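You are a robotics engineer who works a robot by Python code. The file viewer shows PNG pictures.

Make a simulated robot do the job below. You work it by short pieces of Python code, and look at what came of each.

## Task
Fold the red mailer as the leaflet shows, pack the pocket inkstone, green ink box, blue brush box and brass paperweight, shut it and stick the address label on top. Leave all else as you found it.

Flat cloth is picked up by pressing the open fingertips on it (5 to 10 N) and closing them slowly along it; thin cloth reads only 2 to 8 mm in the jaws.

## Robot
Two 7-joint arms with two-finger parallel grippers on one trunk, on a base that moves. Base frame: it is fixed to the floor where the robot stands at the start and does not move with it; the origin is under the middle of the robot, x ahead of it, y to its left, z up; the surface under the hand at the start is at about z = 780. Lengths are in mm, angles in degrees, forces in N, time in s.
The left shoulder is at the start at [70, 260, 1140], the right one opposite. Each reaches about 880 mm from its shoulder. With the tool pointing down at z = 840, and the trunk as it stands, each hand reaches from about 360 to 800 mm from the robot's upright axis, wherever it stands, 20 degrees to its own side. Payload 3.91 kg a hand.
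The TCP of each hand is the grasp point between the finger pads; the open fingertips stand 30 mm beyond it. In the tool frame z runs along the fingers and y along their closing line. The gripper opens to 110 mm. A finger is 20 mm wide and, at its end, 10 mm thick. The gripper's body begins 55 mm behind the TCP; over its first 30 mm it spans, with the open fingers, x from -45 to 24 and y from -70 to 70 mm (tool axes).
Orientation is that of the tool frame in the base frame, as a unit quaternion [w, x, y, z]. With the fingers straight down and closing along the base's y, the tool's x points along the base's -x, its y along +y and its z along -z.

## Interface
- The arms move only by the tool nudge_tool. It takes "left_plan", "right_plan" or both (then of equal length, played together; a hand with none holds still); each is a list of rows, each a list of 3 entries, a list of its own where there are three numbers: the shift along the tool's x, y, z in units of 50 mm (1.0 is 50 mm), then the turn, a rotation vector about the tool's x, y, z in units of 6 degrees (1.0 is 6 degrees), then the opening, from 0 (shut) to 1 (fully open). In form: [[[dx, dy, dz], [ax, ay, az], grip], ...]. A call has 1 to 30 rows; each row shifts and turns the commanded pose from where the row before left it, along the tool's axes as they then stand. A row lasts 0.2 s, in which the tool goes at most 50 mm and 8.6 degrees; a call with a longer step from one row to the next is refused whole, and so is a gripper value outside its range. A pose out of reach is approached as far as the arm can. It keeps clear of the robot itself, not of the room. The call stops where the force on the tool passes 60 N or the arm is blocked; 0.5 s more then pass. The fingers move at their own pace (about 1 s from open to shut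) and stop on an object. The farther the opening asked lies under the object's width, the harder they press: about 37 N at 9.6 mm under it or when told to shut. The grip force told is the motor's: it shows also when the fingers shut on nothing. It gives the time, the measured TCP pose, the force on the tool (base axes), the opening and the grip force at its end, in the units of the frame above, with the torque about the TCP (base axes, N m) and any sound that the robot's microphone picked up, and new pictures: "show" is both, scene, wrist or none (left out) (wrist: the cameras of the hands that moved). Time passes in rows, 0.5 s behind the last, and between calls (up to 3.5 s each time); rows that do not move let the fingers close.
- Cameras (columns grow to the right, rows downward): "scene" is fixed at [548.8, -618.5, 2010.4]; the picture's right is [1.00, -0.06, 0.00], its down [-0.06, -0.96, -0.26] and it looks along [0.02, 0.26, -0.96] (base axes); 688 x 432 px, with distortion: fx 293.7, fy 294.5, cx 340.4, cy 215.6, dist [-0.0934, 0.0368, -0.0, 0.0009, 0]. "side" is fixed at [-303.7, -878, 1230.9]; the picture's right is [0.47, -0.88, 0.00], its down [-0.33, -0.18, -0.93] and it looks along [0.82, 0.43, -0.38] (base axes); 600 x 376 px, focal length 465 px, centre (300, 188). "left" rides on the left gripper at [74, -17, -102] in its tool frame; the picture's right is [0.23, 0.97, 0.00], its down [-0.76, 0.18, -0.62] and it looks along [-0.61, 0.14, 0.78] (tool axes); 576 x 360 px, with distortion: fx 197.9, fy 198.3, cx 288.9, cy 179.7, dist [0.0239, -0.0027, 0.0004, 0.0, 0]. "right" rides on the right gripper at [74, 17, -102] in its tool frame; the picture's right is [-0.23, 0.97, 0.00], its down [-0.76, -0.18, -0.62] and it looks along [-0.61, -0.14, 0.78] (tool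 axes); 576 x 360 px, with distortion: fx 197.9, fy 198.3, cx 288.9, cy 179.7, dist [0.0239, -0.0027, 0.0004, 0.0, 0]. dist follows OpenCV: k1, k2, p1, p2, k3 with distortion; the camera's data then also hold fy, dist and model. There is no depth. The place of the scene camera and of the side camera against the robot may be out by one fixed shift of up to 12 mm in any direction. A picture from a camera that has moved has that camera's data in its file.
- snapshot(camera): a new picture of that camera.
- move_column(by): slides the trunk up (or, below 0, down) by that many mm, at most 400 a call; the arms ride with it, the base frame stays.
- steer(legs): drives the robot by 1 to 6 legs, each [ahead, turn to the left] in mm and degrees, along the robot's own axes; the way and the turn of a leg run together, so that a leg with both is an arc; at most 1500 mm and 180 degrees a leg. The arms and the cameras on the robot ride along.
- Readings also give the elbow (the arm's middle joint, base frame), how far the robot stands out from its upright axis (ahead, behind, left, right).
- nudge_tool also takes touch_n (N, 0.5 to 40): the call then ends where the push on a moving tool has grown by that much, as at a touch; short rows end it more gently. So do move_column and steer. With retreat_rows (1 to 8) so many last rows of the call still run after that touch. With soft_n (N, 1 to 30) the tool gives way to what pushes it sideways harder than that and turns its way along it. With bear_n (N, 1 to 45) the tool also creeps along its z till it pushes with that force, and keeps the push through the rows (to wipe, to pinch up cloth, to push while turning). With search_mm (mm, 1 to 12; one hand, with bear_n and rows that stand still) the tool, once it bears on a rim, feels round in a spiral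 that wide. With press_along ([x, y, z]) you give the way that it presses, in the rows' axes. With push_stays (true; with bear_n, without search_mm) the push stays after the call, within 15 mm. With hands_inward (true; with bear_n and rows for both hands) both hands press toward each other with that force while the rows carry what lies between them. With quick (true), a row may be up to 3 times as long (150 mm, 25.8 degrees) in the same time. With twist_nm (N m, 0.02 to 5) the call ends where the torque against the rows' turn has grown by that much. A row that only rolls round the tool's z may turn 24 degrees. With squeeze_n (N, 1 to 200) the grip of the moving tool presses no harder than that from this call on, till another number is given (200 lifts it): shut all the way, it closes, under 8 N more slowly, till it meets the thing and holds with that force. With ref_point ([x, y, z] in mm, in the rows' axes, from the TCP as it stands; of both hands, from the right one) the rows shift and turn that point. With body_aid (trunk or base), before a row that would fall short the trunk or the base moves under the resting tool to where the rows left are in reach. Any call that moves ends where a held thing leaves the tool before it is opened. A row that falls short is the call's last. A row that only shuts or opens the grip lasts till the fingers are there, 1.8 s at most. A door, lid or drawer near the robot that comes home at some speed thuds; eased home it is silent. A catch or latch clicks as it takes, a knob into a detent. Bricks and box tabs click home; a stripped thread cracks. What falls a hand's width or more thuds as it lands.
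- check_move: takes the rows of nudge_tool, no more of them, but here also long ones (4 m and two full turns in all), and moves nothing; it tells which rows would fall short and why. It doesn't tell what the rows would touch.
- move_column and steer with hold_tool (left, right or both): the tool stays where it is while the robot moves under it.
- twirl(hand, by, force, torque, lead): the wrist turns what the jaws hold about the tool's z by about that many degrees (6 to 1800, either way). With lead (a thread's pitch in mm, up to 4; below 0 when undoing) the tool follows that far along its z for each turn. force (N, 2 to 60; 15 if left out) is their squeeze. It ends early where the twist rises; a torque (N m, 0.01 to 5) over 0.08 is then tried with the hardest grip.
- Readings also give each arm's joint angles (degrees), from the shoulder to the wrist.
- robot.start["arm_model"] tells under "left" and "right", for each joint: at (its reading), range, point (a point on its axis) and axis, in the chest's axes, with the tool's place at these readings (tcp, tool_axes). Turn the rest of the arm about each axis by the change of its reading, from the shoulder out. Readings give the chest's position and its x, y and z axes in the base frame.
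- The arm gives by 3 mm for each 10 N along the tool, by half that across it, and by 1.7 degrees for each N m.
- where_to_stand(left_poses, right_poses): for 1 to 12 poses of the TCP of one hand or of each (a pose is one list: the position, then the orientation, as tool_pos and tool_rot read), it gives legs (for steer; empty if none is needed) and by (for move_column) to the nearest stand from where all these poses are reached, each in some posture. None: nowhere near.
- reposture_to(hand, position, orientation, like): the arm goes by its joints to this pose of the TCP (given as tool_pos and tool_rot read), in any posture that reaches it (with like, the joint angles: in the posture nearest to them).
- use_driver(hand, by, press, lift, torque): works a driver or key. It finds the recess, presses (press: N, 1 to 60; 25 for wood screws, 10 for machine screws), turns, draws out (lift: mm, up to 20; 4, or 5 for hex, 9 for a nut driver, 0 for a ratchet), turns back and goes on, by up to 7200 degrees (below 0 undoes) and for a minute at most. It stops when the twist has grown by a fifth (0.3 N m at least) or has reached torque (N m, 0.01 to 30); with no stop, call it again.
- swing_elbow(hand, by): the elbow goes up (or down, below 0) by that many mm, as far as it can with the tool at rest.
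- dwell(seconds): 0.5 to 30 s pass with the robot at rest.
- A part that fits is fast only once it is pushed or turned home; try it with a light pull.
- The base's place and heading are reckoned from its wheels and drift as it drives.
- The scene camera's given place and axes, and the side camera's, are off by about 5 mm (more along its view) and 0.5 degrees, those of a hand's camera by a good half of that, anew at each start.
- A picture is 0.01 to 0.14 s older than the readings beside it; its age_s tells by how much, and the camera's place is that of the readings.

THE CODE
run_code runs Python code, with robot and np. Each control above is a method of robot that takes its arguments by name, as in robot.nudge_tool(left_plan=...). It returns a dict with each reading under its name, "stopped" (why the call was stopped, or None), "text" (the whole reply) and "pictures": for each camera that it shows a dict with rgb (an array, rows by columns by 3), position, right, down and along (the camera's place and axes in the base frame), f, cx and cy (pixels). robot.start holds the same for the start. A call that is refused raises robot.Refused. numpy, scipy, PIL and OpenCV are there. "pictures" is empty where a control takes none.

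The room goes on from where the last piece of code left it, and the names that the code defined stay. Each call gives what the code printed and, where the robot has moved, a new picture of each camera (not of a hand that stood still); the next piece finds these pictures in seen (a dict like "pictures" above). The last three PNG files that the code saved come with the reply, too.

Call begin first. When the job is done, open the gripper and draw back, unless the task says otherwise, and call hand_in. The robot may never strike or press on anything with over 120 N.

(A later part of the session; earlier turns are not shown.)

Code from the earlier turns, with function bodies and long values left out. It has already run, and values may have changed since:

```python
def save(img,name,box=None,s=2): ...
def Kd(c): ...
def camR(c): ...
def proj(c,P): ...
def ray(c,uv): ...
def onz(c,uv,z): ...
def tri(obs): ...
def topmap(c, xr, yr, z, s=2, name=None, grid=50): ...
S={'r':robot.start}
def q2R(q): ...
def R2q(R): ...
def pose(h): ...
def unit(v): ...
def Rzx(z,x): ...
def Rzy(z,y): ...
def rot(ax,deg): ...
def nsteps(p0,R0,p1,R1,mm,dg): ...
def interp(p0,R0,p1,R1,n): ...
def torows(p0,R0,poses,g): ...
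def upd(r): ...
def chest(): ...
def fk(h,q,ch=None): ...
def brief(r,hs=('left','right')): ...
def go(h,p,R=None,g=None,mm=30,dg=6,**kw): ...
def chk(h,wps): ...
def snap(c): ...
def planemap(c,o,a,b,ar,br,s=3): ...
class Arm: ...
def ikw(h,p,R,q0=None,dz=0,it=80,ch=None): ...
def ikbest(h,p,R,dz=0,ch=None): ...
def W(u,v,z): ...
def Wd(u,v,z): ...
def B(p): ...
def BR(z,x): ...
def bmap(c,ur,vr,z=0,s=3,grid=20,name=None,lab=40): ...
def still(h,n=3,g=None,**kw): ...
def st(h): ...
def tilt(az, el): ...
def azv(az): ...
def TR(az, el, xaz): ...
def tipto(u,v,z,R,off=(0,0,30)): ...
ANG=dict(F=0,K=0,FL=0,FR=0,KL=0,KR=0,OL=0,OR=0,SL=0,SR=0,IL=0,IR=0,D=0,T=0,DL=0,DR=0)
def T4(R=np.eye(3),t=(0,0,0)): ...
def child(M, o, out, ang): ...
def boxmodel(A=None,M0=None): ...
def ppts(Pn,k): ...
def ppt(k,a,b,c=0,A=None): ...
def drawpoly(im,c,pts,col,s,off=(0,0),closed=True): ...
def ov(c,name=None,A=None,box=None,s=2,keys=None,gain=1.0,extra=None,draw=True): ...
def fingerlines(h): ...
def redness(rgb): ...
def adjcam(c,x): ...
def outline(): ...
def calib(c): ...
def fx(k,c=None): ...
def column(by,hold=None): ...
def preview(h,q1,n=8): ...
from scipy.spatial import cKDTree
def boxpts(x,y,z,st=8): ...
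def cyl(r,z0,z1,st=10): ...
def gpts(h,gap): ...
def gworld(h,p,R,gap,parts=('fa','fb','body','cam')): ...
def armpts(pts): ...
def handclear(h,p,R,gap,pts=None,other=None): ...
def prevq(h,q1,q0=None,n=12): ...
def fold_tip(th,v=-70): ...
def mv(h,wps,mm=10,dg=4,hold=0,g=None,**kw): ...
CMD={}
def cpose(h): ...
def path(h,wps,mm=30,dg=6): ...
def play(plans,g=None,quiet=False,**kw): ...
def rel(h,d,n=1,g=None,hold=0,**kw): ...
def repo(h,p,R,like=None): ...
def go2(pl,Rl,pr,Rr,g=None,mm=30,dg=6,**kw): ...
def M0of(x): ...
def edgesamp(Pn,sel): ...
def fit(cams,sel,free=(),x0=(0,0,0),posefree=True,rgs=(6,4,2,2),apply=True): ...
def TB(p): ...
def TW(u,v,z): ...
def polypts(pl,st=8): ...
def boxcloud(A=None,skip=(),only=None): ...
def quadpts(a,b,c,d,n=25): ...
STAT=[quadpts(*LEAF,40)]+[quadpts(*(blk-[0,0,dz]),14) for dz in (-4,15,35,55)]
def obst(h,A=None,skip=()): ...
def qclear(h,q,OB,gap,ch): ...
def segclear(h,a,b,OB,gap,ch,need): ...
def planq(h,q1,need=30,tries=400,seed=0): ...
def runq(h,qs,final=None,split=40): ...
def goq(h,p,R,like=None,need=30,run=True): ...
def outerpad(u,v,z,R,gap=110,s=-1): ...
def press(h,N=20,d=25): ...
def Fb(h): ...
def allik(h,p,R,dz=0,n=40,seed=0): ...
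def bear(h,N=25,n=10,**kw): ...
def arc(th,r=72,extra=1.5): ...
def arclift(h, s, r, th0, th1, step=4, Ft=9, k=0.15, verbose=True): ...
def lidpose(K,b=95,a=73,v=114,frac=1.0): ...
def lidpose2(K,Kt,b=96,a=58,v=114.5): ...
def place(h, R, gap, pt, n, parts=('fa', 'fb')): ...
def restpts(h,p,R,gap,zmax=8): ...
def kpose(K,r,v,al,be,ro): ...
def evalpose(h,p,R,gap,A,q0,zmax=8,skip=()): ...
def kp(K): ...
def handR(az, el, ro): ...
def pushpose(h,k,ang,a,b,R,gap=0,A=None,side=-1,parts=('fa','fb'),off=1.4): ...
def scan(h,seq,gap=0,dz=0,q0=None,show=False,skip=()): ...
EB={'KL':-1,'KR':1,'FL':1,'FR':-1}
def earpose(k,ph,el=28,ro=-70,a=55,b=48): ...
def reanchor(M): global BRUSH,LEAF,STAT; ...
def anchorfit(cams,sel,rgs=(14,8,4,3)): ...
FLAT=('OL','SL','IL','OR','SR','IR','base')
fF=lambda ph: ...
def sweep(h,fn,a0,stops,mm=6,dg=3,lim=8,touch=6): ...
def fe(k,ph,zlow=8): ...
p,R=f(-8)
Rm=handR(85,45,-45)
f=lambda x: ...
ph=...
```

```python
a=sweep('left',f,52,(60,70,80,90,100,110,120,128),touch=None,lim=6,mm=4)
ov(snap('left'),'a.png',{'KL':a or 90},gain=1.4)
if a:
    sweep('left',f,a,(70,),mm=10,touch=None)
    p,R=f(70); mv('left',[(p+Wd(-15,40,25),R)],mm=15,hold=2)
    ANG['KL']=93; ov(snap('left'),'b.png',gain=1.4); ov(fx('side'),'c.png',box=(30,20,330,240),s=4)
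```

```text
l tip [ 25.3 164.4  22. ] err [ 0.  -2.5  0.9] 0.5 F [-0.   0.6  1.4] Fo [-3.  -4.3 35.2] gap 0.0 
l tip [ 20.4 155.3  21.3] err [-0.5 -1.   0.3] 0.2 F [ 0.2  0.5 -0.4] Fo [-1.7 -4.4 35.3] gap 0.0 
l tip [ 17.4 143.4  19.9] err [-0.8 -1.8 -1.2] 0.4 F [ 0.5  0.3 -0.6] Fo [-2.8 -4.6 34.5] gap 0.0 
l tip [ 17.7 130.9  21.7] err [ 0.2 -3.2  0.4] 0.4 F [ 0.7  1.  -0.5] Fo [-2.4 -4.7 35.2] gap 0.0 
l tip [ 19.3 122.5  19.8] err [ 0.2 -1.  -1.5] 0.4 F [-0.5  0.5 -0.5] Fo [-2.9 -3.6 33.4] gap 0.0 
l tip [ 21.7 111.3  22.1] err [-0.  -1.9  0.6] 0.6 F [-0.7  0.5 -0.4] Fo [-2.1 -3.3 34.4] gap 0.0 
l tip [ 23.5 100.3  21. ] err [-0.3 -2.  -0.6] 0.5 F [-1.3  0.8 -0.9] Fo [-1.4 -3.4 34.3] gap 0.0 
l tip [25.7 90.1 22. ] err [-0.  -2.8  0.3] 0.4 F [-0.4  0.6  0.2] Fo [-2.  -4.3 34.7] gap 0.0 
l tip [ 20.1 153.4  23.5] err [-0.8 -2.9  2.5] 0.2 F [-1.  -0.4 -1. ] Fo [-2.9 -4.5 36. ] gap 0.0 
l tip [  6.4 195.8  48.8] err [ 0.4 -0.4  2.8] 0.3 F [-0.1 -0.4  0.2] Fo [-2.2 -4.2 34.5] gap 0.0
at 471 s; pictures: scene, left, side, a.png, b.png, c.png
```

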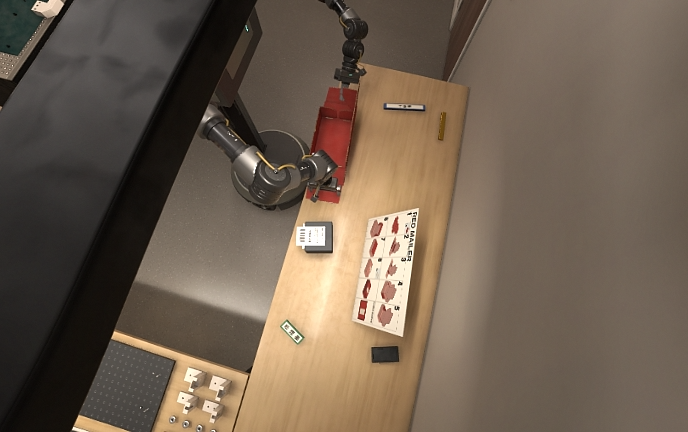

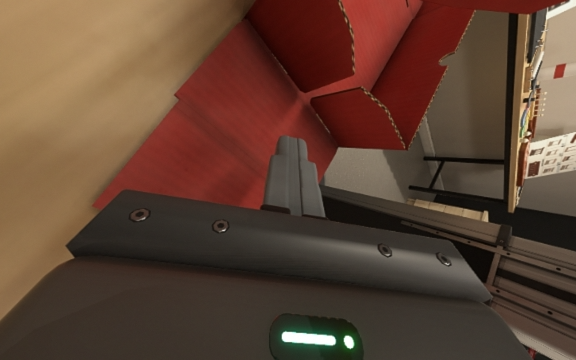

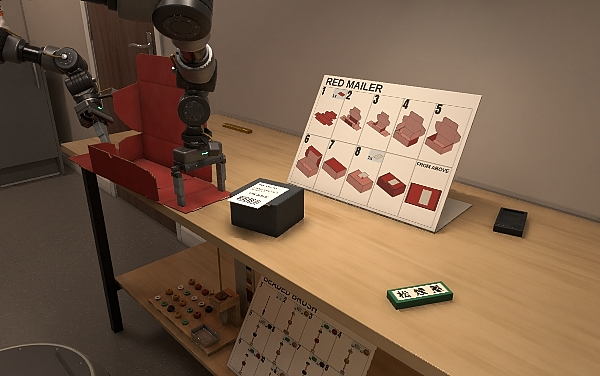

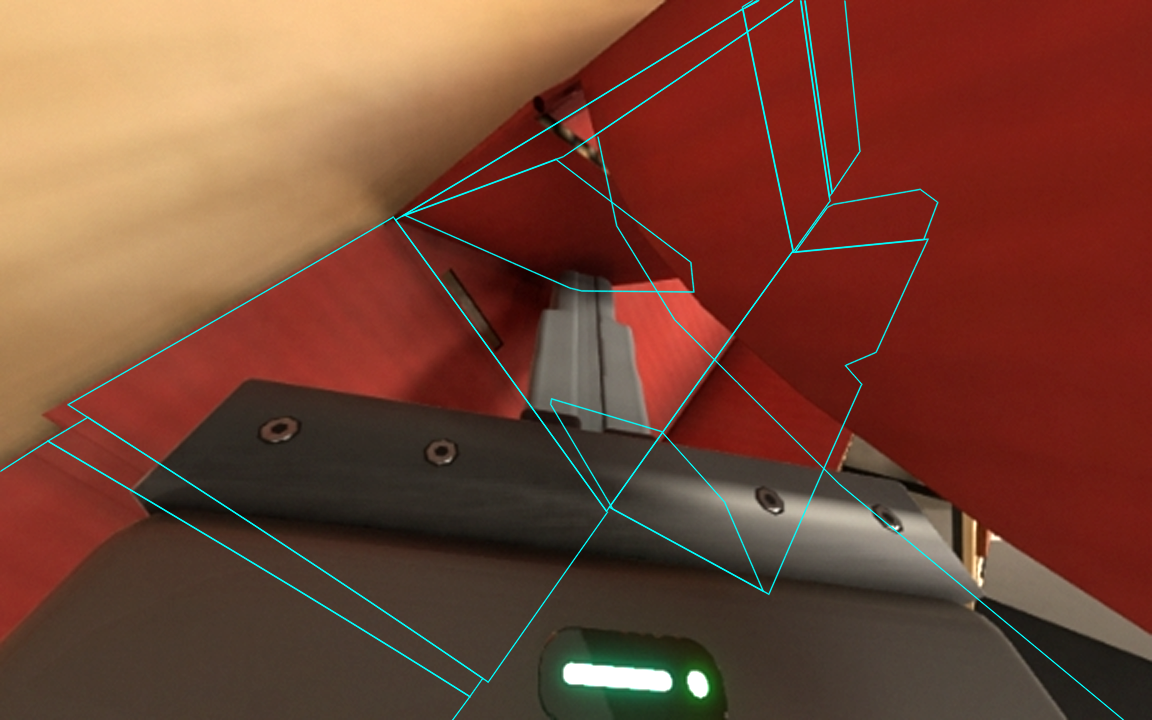

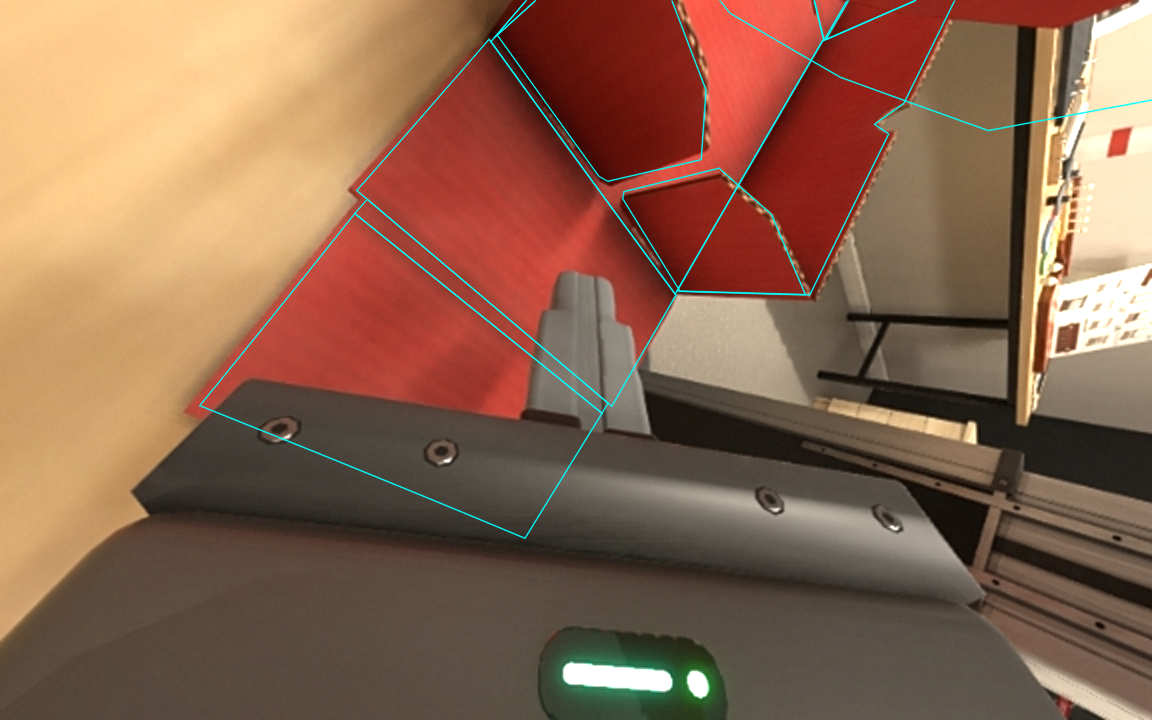

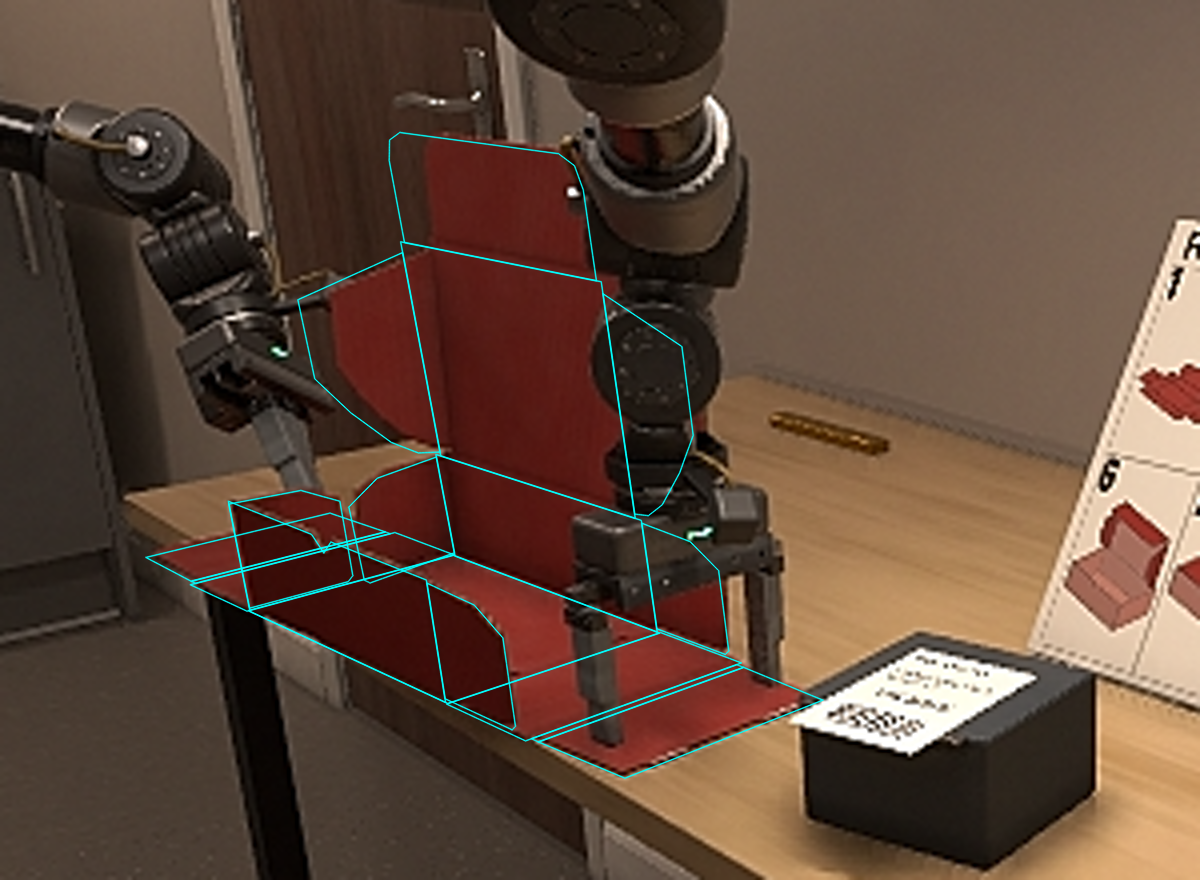

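```python
cd=fx('side'); cs=fx('scene'); ANG['K']=88.5
fit([cd,cs],{'T':[0,3,6],'DL':[3,4,5],'F':[1,4],'IR':[0,1],'IL':[0,1,2],'KR':[2],'KL':[3]},free=('K','F','D'),rgs=(4,3,2,2))
def evalpose(h,p,R,gap,A,q0,zmax=8,skip=()):
    q,e,m,pts=ikw(h,p,R,q0,it=50); tree=cKDTree(np.vstack([boxcloud(A,skip)]+STAT)); G=restpts(h,p,R,gap,zmax); c,rr=armpts(pts)
    cl=min(tree.query(G)[0].min(),(tree.query(c)[0]-rr).min()); zt=min(B(restpts(h,p,R,gap,-50))[:,2].min(),(B(c)[:,2]-rr).min())
    return q,e,m,cl,zt,pts
def mkear(k,azs,els,ros,zlow=11):
    h='left' if k[1]=='L' else 'right'; s=1 if k[1]=='L' else -1
    def g_(ph):
        I=lambda ys: np.interp(ph,[0,65,130],ys)
        p,R=pushpose(h,k,ph,np.interp(ph,[60,110],[66,59]),EB[k]*22,handR(s*I(azs),I(els),s*I(ros)))
        return p+[0,0,zlow-B(gworld(h,p,R,0,('fa','fb')))[:,2].min()],R
    return g_
for azs,els,ros in [([128,106,108],[45,45,40],[-45,-45,-45]),([128,106,108],[45,45,42],[-45,-30,-10])]:
    g_=mkear('FR',azs,els,ros); print('FR',azs,els,ros,scan('right',[(g_(ph),{'FR':max(ph,0)}) for ph in (-15,0,30,60,90,110,130)],skip=FLAT))
for azs,els,ros in [([55,80,98],[45,45,40],[-45,-45,-45]),([55,85,98],[42,42,40],[-30,-10,0]),([55,85,98],[42,42,40],[0,0,0]),([58,88,98],[40,38,36],[-20,0,10])]:
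    g_=mkear('KR',azs,els,ros); print('KR',azs,els,ros,scan('right',[(g_(ph),{'KR':max(ph,0),'FR':93}) for ph in (-15,0,20,40,60,75,90,110,130)],skip=FLAT))
RoL=BR([0,0,-1],[0,1,0])
print(scan('left',[((W(10,-5,33),RoL),{})],gap=60,skip=FLAT))
```

```text
fit [ 0.8  1.1 -0.1] {'K': 86.1, 'F': 88.9, 'D': 2.9} n [81, 66] of 101 med 0.3
FR [128, 106, 108] [45, 45, 40] [-45, -45, -45] {'err': 0, 'marg': 27, 'clear': 8, 'zmin': 30, 'other': 269, 'q0': [-3, 55, -36, 117, -31, -18, -96]}
FR [128, 106, 108] [45, 45, 42] [-45, -30, -10] {'err': 0, 'marg': 27, 'clear': 7, 'zmin': 38, 'other': 275, 'q0': [-3, 55, -36, 117, -31, -18, -96]}
KR [55, 80, 98] [45, 45, 40] [-45, -45, -45] {'err': 24, 'marg': 0, 'clear': 1, 'zmin': 30, 'other': 268, 'q0': [63, 7, -146, 6, 0, 93, -97]}
KR [55, 85, 98] [42, 42, 40] [-30, -10, 0] {'err': 1620, 'marg': 0, 'clear': 4, 'zmin': 39, 'other': 270, 'q0': [58, 5, 36, 5, 0, -101, 67]}
KR [55, 85, 98] [42, 42, 40] [0, 0, 0] {'err': 1392, 'marg': 0, 'clear': 6, 'zmin': 39, 'other': 270, 'q0': [59, 6, 36, 2, 0, -100, 37]}
KR [58, 88, 98] [40, 38, 36] [-20, 0, 10] {'err': 1628, 'marg': 0, 'clear': 7, 'zmin': 32, 'other': 272, 'q0': [58, 6, 39, 4, 0, -101, 59]}
{'err': 0, 'marg': 11, 'clear': 14, 'zmin': 88, 'other': 148, 'q0': [73, -12, -114, 63, -65, -6, 82]}
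at 471 s; pictures: none, as the robot has not moved
```

```python
ANG.update(K=87.5,D=1)
p,R=cpose('left'); mv('left',[(p+Wd(-50,30,60),R)],mm=25,g=0.55)
goq('left',W(-20,0,140),RoL,like=[85,-8,-115,85,-65,0,85],need=25)
mv('left',[(W(10,-5,110),RoL),(W(10,-5,38),RoL)],mm=15,hold=1,touch_n=6)
CMD.pop('right',None); rel('right',(0,0,35),n=3); CMD.pop('right',None)
bear('left',30)
mv('right',[(W(0,-265,130),BR([0,0,-1],[0,-1,0]))],mm=25,g=0.0)
```

```text
l tip [-44.9 223.8 107. ] err [ 0.3 -1.3  1. ] 0.3 F [ 0.4 -0.7  0.7] Fo [-2.1 -4.1 34.6] gap 60.2 
goal q [  91.  -10. -117.   88.  -63.    2.  103.] err 0.0 margin 13
via [ 89.  29. -90. 115. -66.  17.  -4.] clear 67 31 36
left repo None [-37.6 159.3 207.8] [66.3, 41.4, -76.9, 112.7, -61.5, 11.2, -49.8]
left repo None [-44.5 124.4 274.1] [86.6, 29.0, -87.8, 114.6, -68.1, 15.9, -4.7]
left repo None [-20.3  -0.3 140. ] [89.9, -9.4, -114.6, 87.9, -65.3, 0.7, 102.2]
l tip [10.1 -6.2  8.9] err [ 0.2 -1.3  0.9] 0.2 F [ 0.9 -0.5  0.3] Fo [-2.9 -2.4 34.6] gap 60.2 
SHORT []
left B [11.8 -5.6 32.5] z [-0.002  0.001 -1.   ] x [-0.004  1.     0.001] F [-0.9  2.3 29.7] gap 60.2
r tip [  -0.5 -265.5   99. ] err [-0.3 -0.6 -1. ] 0.4 F [ 0.1 -0.2 -0.3] Fo [-0.1  2.1 30.2] gap 0.0
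at 488 s; pictures: scene, right, left, side
```

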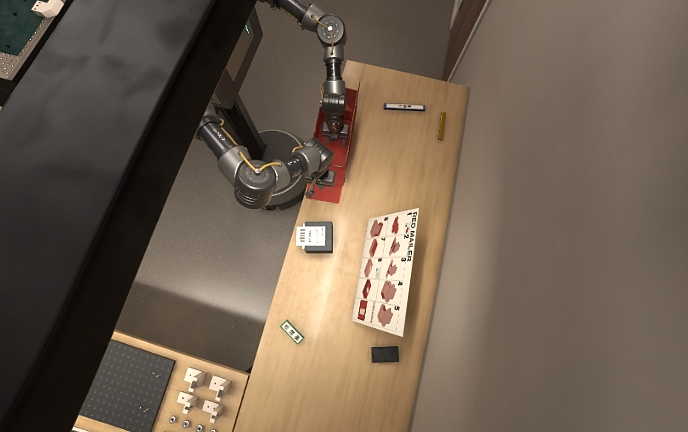

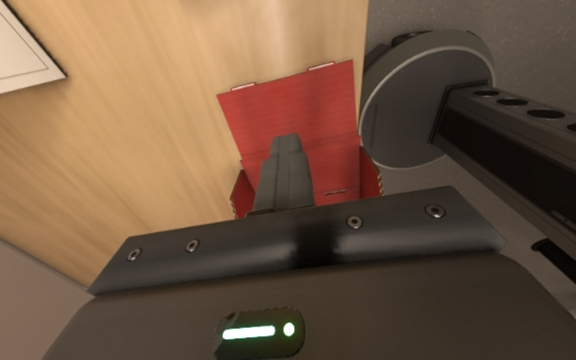

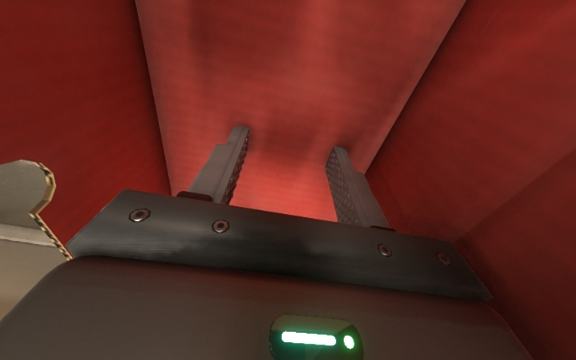

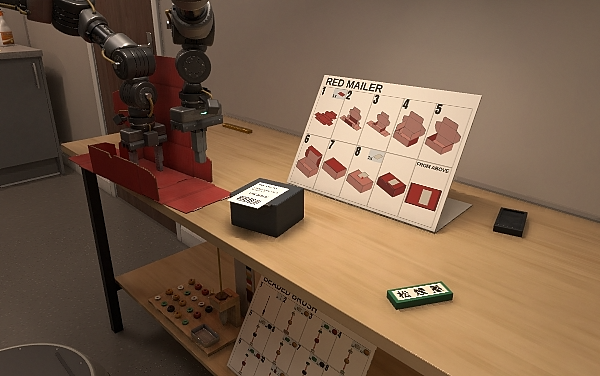

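```python
cr=snap('right'); fit([cr],{'IR':[0,1,2]},rgs=(8,4,3),apply=False)
f=mkear('FR',[128,106,108],[45,45,42],[-45,-30,-10])
p,R=f(-15)
goq('right',p+Wd(-10,-25,60),R,like=[20,60,-70,125,-15,-25,-96],need=30)
mv('right',[(p,R)],mm=12,hold=2,touch_n=6)
a=sweep('right',f,-15,(5,15,25,35,45,55),touch=None,lim=6,mm=4)
ov(snap('right'),'a.png',{'FR':a or 30},gain=1.3);
```

```text
fit [0.8 0.9 0.3] {} n [24] of 24 med 0.15
goal q [ 21.  73. -67. 128. -16. -17. -84.] err 0.0 margin 16
via [ 43.  75. -74. 117. -15. -11. -22.] clear 55 33 36
right repo None [ -15.6 -215.7  107.8] [68.2, 57.3, -98.2, 110.8, -38.0, -8.4, 18.4]
right repo None [  -4.6 -302.7  168. ] [43.0, 75.2, -74.2, 117.2, -15.3, -11.4, -22.1]
right repo None [-133.2 -219.6  101.9] [21.9, 72.8, -68.4, 128.1, -15.4, -17.8, -84.3]
r tip [-108.7 -176.3   20.8] err [ 1.4  1.5 -0.2] 0.3 F [-0.2 -0.7  0.1] Fo [ 0.5  1.8 28.4] gap 0.0 
r tip [ -88.  -180.9   19.9] err [-0.5  1.5 -1.1] 0.5 F [-1.  -0.7 -0.2] Fo [ 0.2  2.2 28.6] gap 0.0 
r tip [ -76.3 -180.7   20. ] err [-0.3  2.4 -1. ] 0.3 F [-1.  -1.   0.8] Fo [ 0.6  1.2 29.1] gap 0.0 
r tip [ -65.4 -180.4   21.6] err [-1.2  1.9  0.5] 0.4 F [-1.7 -1.2  0.1] Fo [ 1.7  1.3 29.4] gap 0.0 
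r tip [ -52.9 -179.9   20.8] err [-1.   0.2 -0.1] 0.4 F [ 0.  -0.6 -0.7] Fo [ 0.4  1.8 29.2] gap 0.0 
r tip [ -41.1 -175.3   19.6] err [-0.4  1.  -1.2] 0.3 F [-1.  -0.2  0.5] Fo [ 0.4  1.7 28.7] gap 0.0 
r tip [ -31.3 -170.7   19. ] err [-0.8 -0.6 -1.8] 0.3 F [-1.2  0.2  0.2] Fo [ 0.8  2.1 29.4] gap 0.0
at 506 s; pictures: scene, right, side, a.png
```

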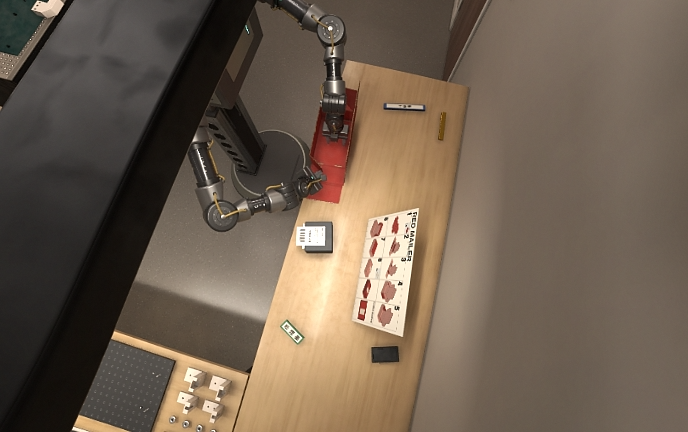

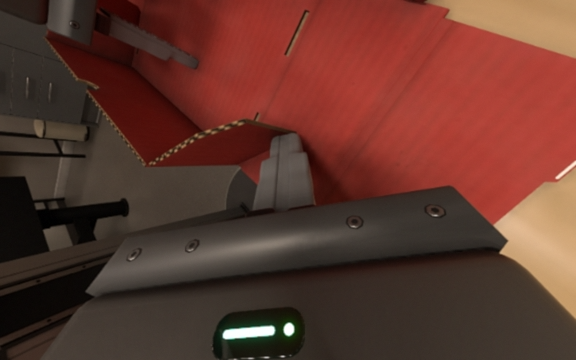

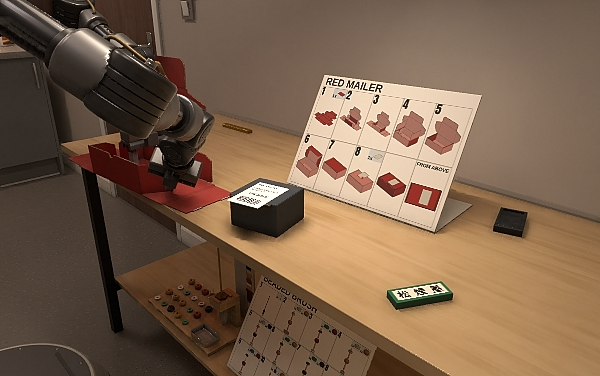

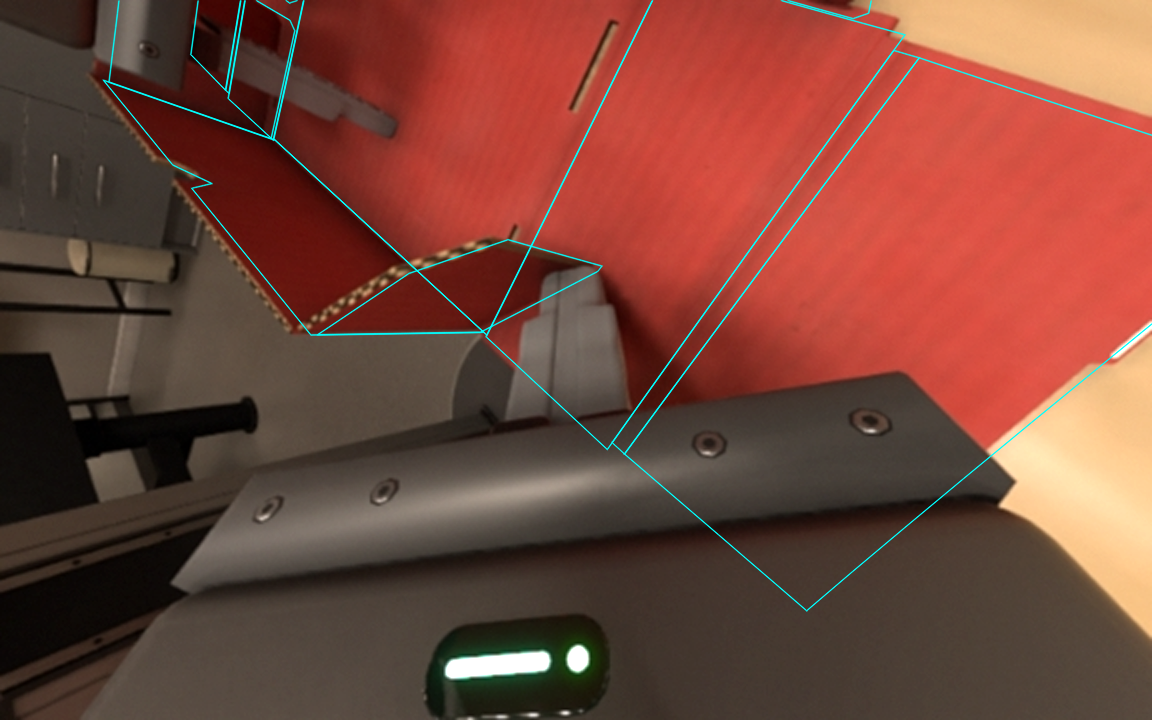

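```python
a=sweep('right',f,55,(70,85,100,112,122,130),touch=None,lim=6,mm=4)
ov(snap('right'),'a.png',{'FR':a or 90},gain=1.3)
if a:
    sweep('right',f,a,(65,),mm=10,touch=None)
    ANG['FR']=93; ov(snap('right'),'b.png',gain=1.3)
for azs,els,ros in [([55,85,98],[42,42,40],[-30,-10,0]),([55,85,98],[42,42,40],[-45,-10,0]),([58,88,98],[40,38,36],[-20,0,10]),([58,88,96],[40,38,36],[-45,-15,-5])]:
    g_=mkear('KR',azs,els,ros); print('KR',azs,els,ros,scan('right',[(g_(ph),{'KR':max(ph,0),'FR':93}) for ph in (-15,0,20,40,60,75,90,110,130)],skip=FLAT,dz=-150))
```

```text
r tip [ -20.2 -156.4   20. ] err [-0.1 -0.2 -0.8] 0.5 F [-0.4 -0.6  0.2] Fo [ 0.4  2.5 30.1] gap 0.0 
r tip [ -15.6 -138.8   19.9] err [ 0.6  1.2 -0.6] 0.3 F [-0.5 -0.8  0.3] Fo [ 1.2  1.7 29.7] gap 0.0 
r tip [ -18.6 -126.2   20.3] err [-1.3 -2.1  0. ] 0.1 F [ 1.1 -0.2  0.9] Fo [-0.2  1.2 29. ] gap 0.0 
r tip [ -20.4 -111.9   20.4] err [0.6 0.3 0.4] 0.2 F [ 1.  -0.6  0.1] Fo [ 0.4  1.4 29.4] gap 0.0 
r tip [ -26.2 -102.7   21.4] err [-1.5  0.2  1.6] 0.3 F [ 0.9 -0.3  0.1] Fo [ 0.3  3.2 29.3] gap 0.0 
r tip [-29.7 -97.9  22.7] err [-1.  -2.2  2.9] 0.4 F [ 1.  -0.3  1. ] Fo [ 0.6  1.4 29.9] gap 0.0 
r tip [ -23.1 -161.4   20.7] err [-0.3 -0.1 -0.1] 0.4 F [ 0.2 -0.1 -0.8] Fo [ 0.7  2.8 28.8] gap 0.0 
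KR [55, 85, 98] [42, 42, 40] [-30, -10, 0] {'err': 0, 'marg': 4, 'clear': 3, 'zmin': 39, 'other': 42, 'q0': [90, 15, -143, 43, -32, 84, -133]}
KR [55, 85, 98] [42, 42, 40] [-45, -10, 0] {'err': 0, 'marg': 3, 'clear': 3, 'zmin': 33, 'other': 42, 'q0': [90, 15, -144, 42, -32, 85, -118]}
KR [58, 88, 98] [40, 38, 36] [-20, 0, 10] {'err': 0, 'marg': 6, 'clear': 6, 'zmin': 32, 'other': 44, 'q0': [90, 18, -141, 44, -29, 83, -138]}
KR [58, 88, 96] [40, 38, 36] [-45, -15, -5] {'err': 711, 'marg': 0, 'clear': -48, 'zmin': 4, 'other': -31, 'q0': [76, 18, -138, 23, 57, 99, -36]}
at 519 s; pictures: scene, right, side, a.png, b.png
```

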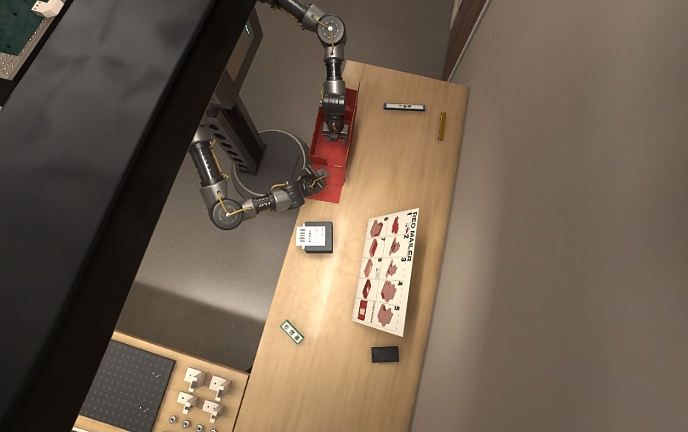

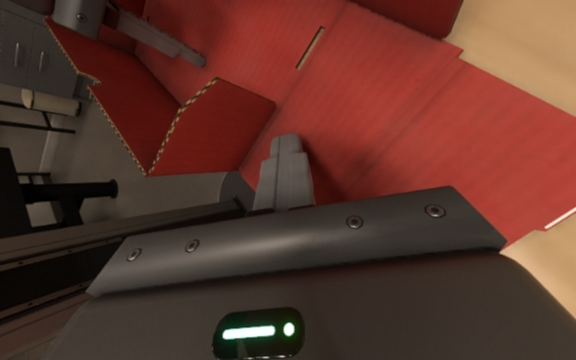

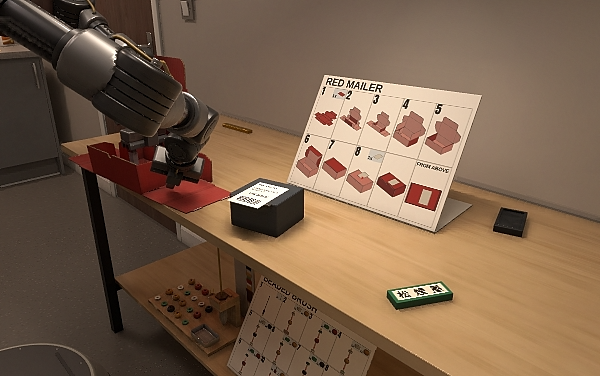

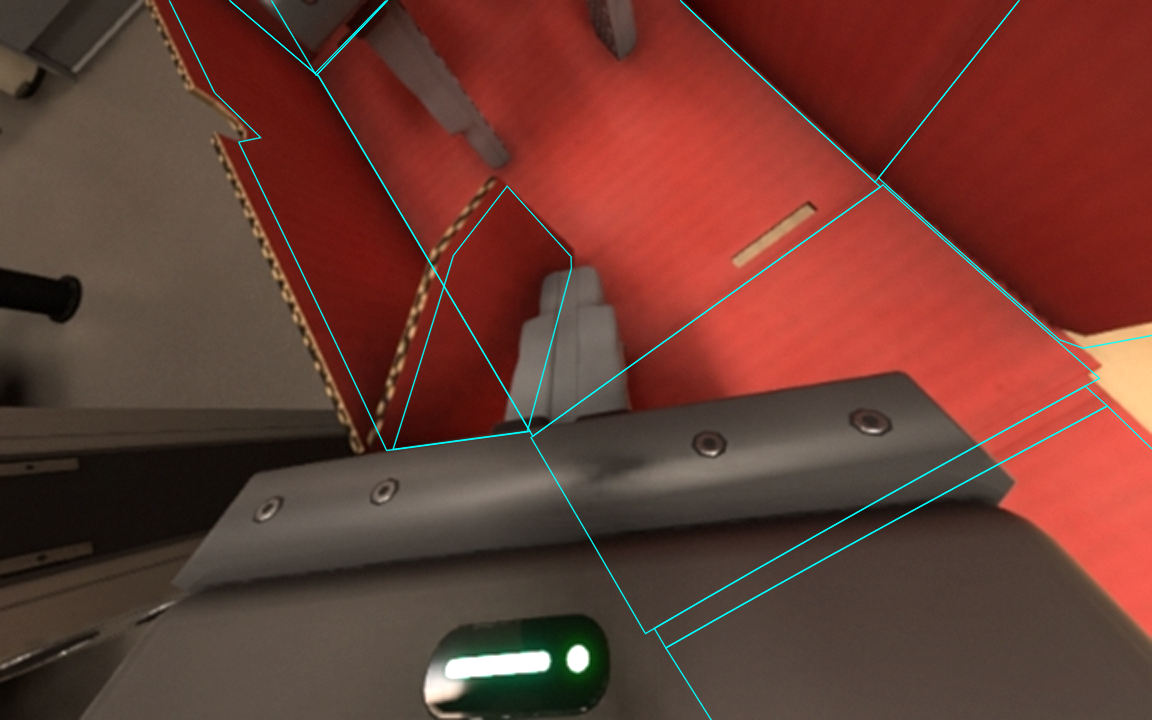

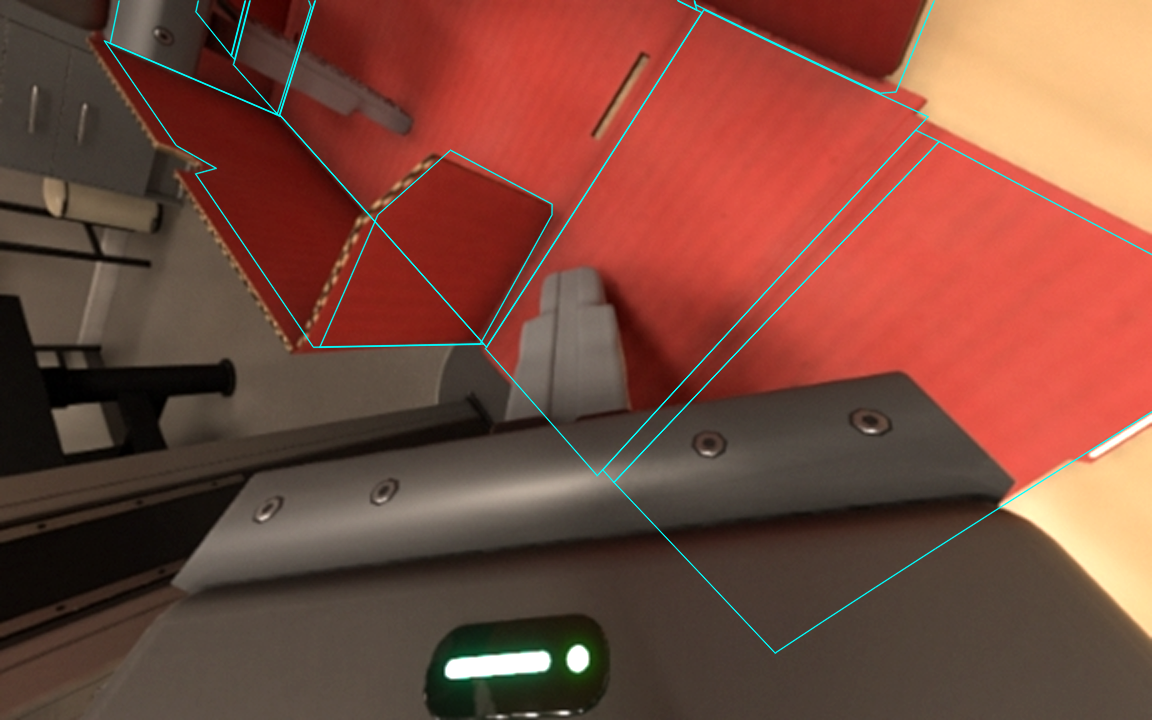

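```python
f=mkear('KR',[62,88,98],[39,38,36],[-20,0,10])
Rm=handR(-90,42,15)
mv('right',[(tipto(-10,-215,35,Rm),Rm),(tipto(30,-235,40,Rm),Rm)],mm=15,hold=1)
CMD.clear(); rel('left',(0,0,15),n=2); CMD.clear()
column(-140,'both'); CMD.clear()
mv('left',[(W(10,-5,36),RoL)],mm=5); bear('left',30)
print(scan('right',[(f(ph),{'KR':max(ph,0)}) for ph in (-15,0,20,40,60,75,90,110,130)],skip=FLAT,show=True,q0=S['r']['right_joint angles']))
p,R=f(-15)
wps=[(tipto(80,-238,35,Rm),handR(-75,40,15)),(p+Wd(0,-40,10),R),(p,R)]
chk('right',wps+[f(x) for x in (0,30,60,90,130)]);
```

```text
r tip [  32.2 -236.1   40.5] err [ 2.2 -1.1  0.4] 0.1 F [-0.7 -0.2  0.5] Fo [-0.5  2.  29.5] gap 0.0 
column None [117.8, 248.2, 1148.9] [-659.0, 281.0]
l tip [10.9 -4.5  5.4] err [ 0.9  0.7 -0.6] 0.3 F [0.1 0.4 0.1] Fo [ 0.6 -0.3  0.9] gap 60.2 
left B [10.  -4.3 32.2] z [-0.001 -0.004 -1.   ] x [-0.004  1.    -0.004] F [ 0.4  2.8 28.8] gap 59.8
{'KR': 0} [ 120. -198.   40.] [  88.   20. -137.   45.  -31.   80. -137.] [  0.  10.  22.  36. 153.]
{'KR': 0} [ 103. -208.   40.] [  89.   23. -135.   51.  -36.   76. -142.] [  0.  12.   6.  36. 154.]
{'KR': 20} [  77. -212.   39.] [  88.   34. -123.   65.  -39.   62. -143.] [  0.  24.  12.  36. 151.]
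{'KR': 40} [  54. -203.   38.] [  85.   43. -114.   79.  -37.   49. -140.] [  0.  32.  14.  36. 139.]
{'KR': 60} [  36. -187.   38.] [  81.   49. -107.   90.  -35.   37. -137.] [  0.  35.  15.  36. 124.]
{'KR': 75} [  29. -171.   37.] [  78.   50. -103.   95.  -33.   31. -136.] [  0.  36.  19.  35. 110.]
{'KR': 90} [  19. -154.   38.] [  75.   51. -101.   99.  -32.   25. -135.] [ 0. 37. 21. 34. 96.]
{'KR': 110} [  14. -134.   38.] [  73.   51.  -98.  103.  -30.   20. -135.] [ 0. 37.  6. 33. 81.]
{'KR': 130} [  23. -116.   38.] [  72.   49.  -97.  104.  -28.   16. -134.] [ 0. 38.  9. 32. 69.]
{'err': 0, 'marg': 10, 'clear': 6, 'zmin': 32, 'other': 69, 'q0': [68, 56, -77, 87, -62, 31, -136]}
every row is in reach
at 529 s; pictures: scene, right, side
```

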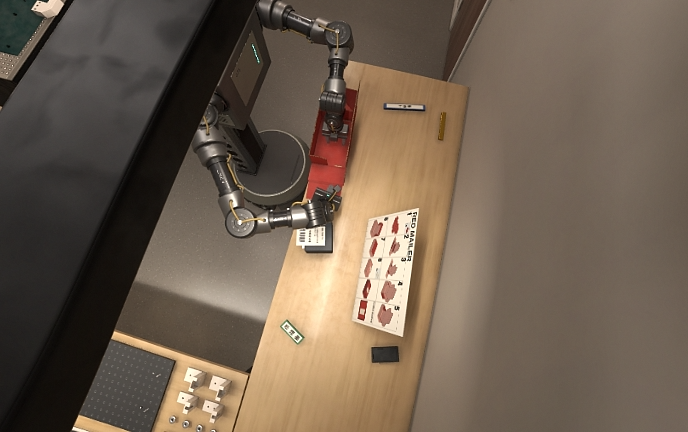

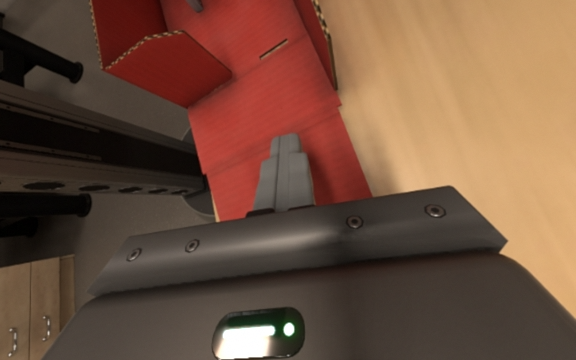

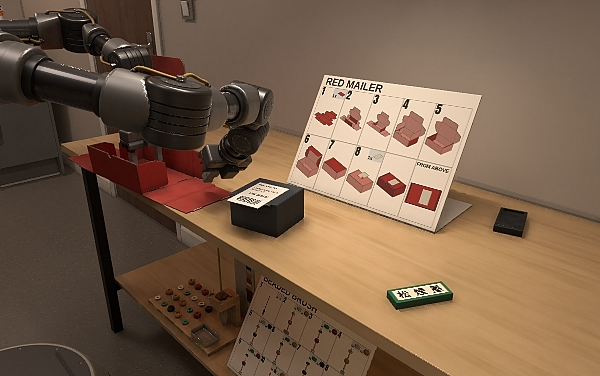

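```python
def armclear(h):
    q=S['r'][h+'_joint angles']; p,R,pts,_=fk(h,q); c,rr=armpts(pts); tr=cKDTree(np.vstack(STAT))
    print('static clearance arm',round((tr.query(c)[0]-rr).min()),'hand',round(tr.query(gworld(h,*pose(h),S['r'][h+'_finger_gap']))[0].min()),'elbow',np.round(B(pts[3])),np.round(q))
armclear('right')
mv('right',wps[:2],mm=12,hold=1,touch_n=6); armclear('right')
mv('right',wps[2:],mm=12,hold=2,touch_n=6); armclear('right')
a=sweep('right',f,-15,(5,15,25,35,45,55),touch=None,lim=6,mm=4); armclear('right')
ov(snap('right'),'a.png',{'KR':a or 30},gain=1.3);
```

```text
static clearance arm 68 hand 47 elbow [-210. -500.  287.] [  68.   56.  -77.   87.  -62.   31. -136.]
r tip [ 107.7 -219.4   32.2] err [-1.3 -1.9  1.3] 0.2 F [-0.6  0.6  0.1] Fo [-0.6  3.3 28.6] gap 0.0 
static clearance arm 55 hand 54 elbow [ -53. -305.  320.] [  86.   16. -143.   31.  -48.   92. -158.]
r tip [ 110.9 -177.9   21.7] err [ 1.8 -0.5  0.8] 0.2 F [-0.2  0.6 -0.2] Fo [-0.1  2.4 31.4] gap 0.0 
static clearance arm 51 hand 51 elbow [ -52. -302.  323.] [  86.   16. -136.   38.  -46.   84. -151.]
r tip [  85.4 -191.9   22.4] err [-0.8 -1.4  1.6] 0.2 F [-0.1 -0.2  0.3] Fo [-0.5  2.9 31. ] gap 0.0 
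r tip [  75.6 -192.3   21.7] err [ 0.9 -0.9  1.1] 0.1 F [-0.3  0.8  0. ] Fo [-1.1  3.8 31.7] gap 0.0 
r tip [  63.3 -189.6   22.2] err [-0.6 -1.5  1.9] 0.1 F [ 1.6 -1.4 -0.3] Fo [-0.8  3.6 30.6] gap 0.0 
r tip [  54.4 -182.9   20.2] err [ 0.4 -0.1  0.3] 0.4 F [ 1.3 -0.5  1.1] Fo [-0.3  3.8 30.9] gap 0.0 
r tip [  45.6 -177.    20.2] err [ 0.3 -1.1  0.7] 0.3 F [ 1.  -0.7 -0.3] Fo [-0.4  3.  31.4] gap 0.0 
r tip [  37.6 -168.9   20.1] err [ 0.1 -1.3  0.9] 0.5 F [ 1.1 -0.3 -0.4] Fo [-0.   2.3 31.6] gap 0.0 
static clearance arm 58 hand 60 elbow [-159. -466.  319.] [  81.   47. -106.   86.  -38.   40. -139.]
at 545 s; pictures: scene, right, side, a.png
```

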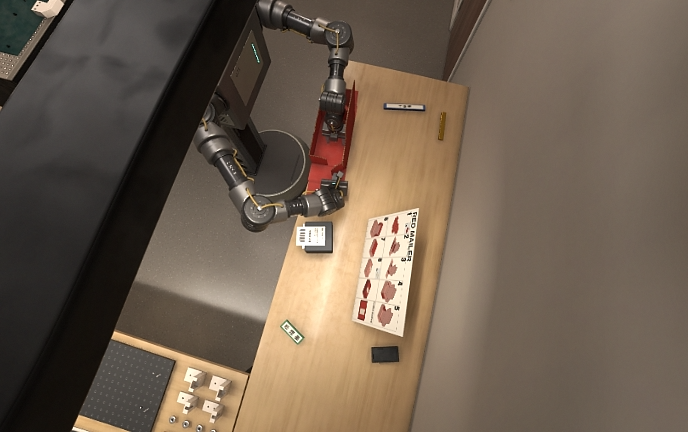

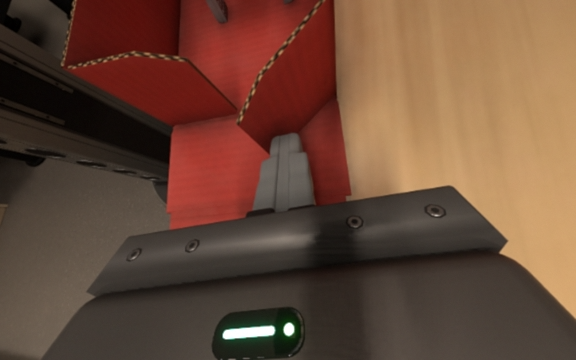

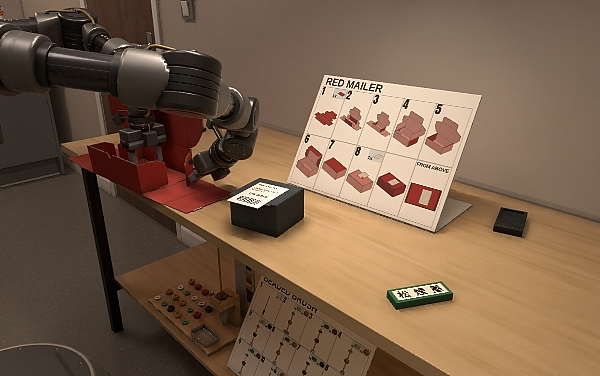

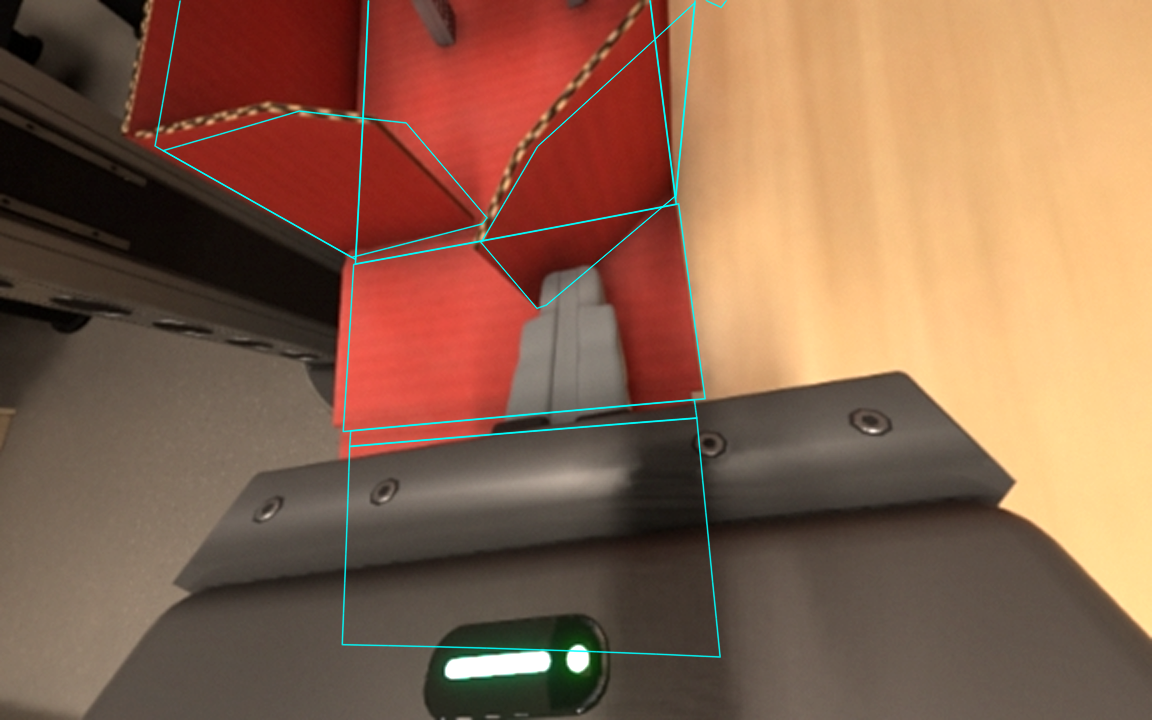

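```python
a=sweep('right',f,55,(70,85,100,112,122,131),touch=None,lim=6,mm=4)
if a:
    sweep('right',f,a,(70,),mm=10,touch=None)
    p,R=f(70); mv('right',[(p+Wd(-20,-15,35),R)],mm=12,hold=3)
    ANG['KR']=93; cr=snap('right'); ov(cr,'a.png',gain=1.3); ov(fx('side'),'b.png',box=(30,20,330,240),s=4); ov(fx('scene'),'c.png',box=(280,70,390,220),s=7)
```

```text
r tip [  31.2 -154.2   20.3] err [ 1.2 -1.6  1.4] 0.5 F [ 0.8 -0.8 -0.7] Fo [-1.   3.5 31.8] gap 0.0 
r tip [  23.1 -138.    19.9] err [ 0.3 -1.7  0.5] 0.1 F [ 0.5  0.2 -0.8] Fo [-0.6  2.8 31. ] gap 0.0 
r tip [  13.9 -121.3   20.8] err [-0.8 -0.9  1.1] 0.3 F [ 1.  -0.8 -0.7] Fo [-0.3  2.9 31.7] gap 0.0 
r tip [  15.9 -107.8   21.6] err [-1.2  0.5  1.8] 0.3 F [ 0.1  0.6 -0.3] Fo [ 0.5  3.  31.2] gap 0.0 
r tip [ 19.  -99.2  20.1] err [-2.1 -0.4  0.1] 0.5 F [-0.7 -1.2 -0.5] Fo [-0.4  3.3 31.5] gap 0.0 
r tip [ 25.  -90.6  21.4] err [-1.5  0.5  1.2] 0.5 F [-0.6 -1.3  0.4] Fo [-0.3  4.2 31.3] gap 0.0 
r tip [  28.7 -153.1   18.3] err [-1.5 -0.5 -0.6] 0.3 F [-0.3  0.1  0.2] Fo [-1.1  2.8 31.1] gap 0.0 
r tip [   8.5 -167.9   54.2] err [-1.8 -0.3  0.3] 0.2 F [-0.5 -0.3  0. ] Fo [-0.7  3.3 31.6] gap 0.0
at 559 s; pictures: scene, right, side, a.png, b.png, c.png
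```

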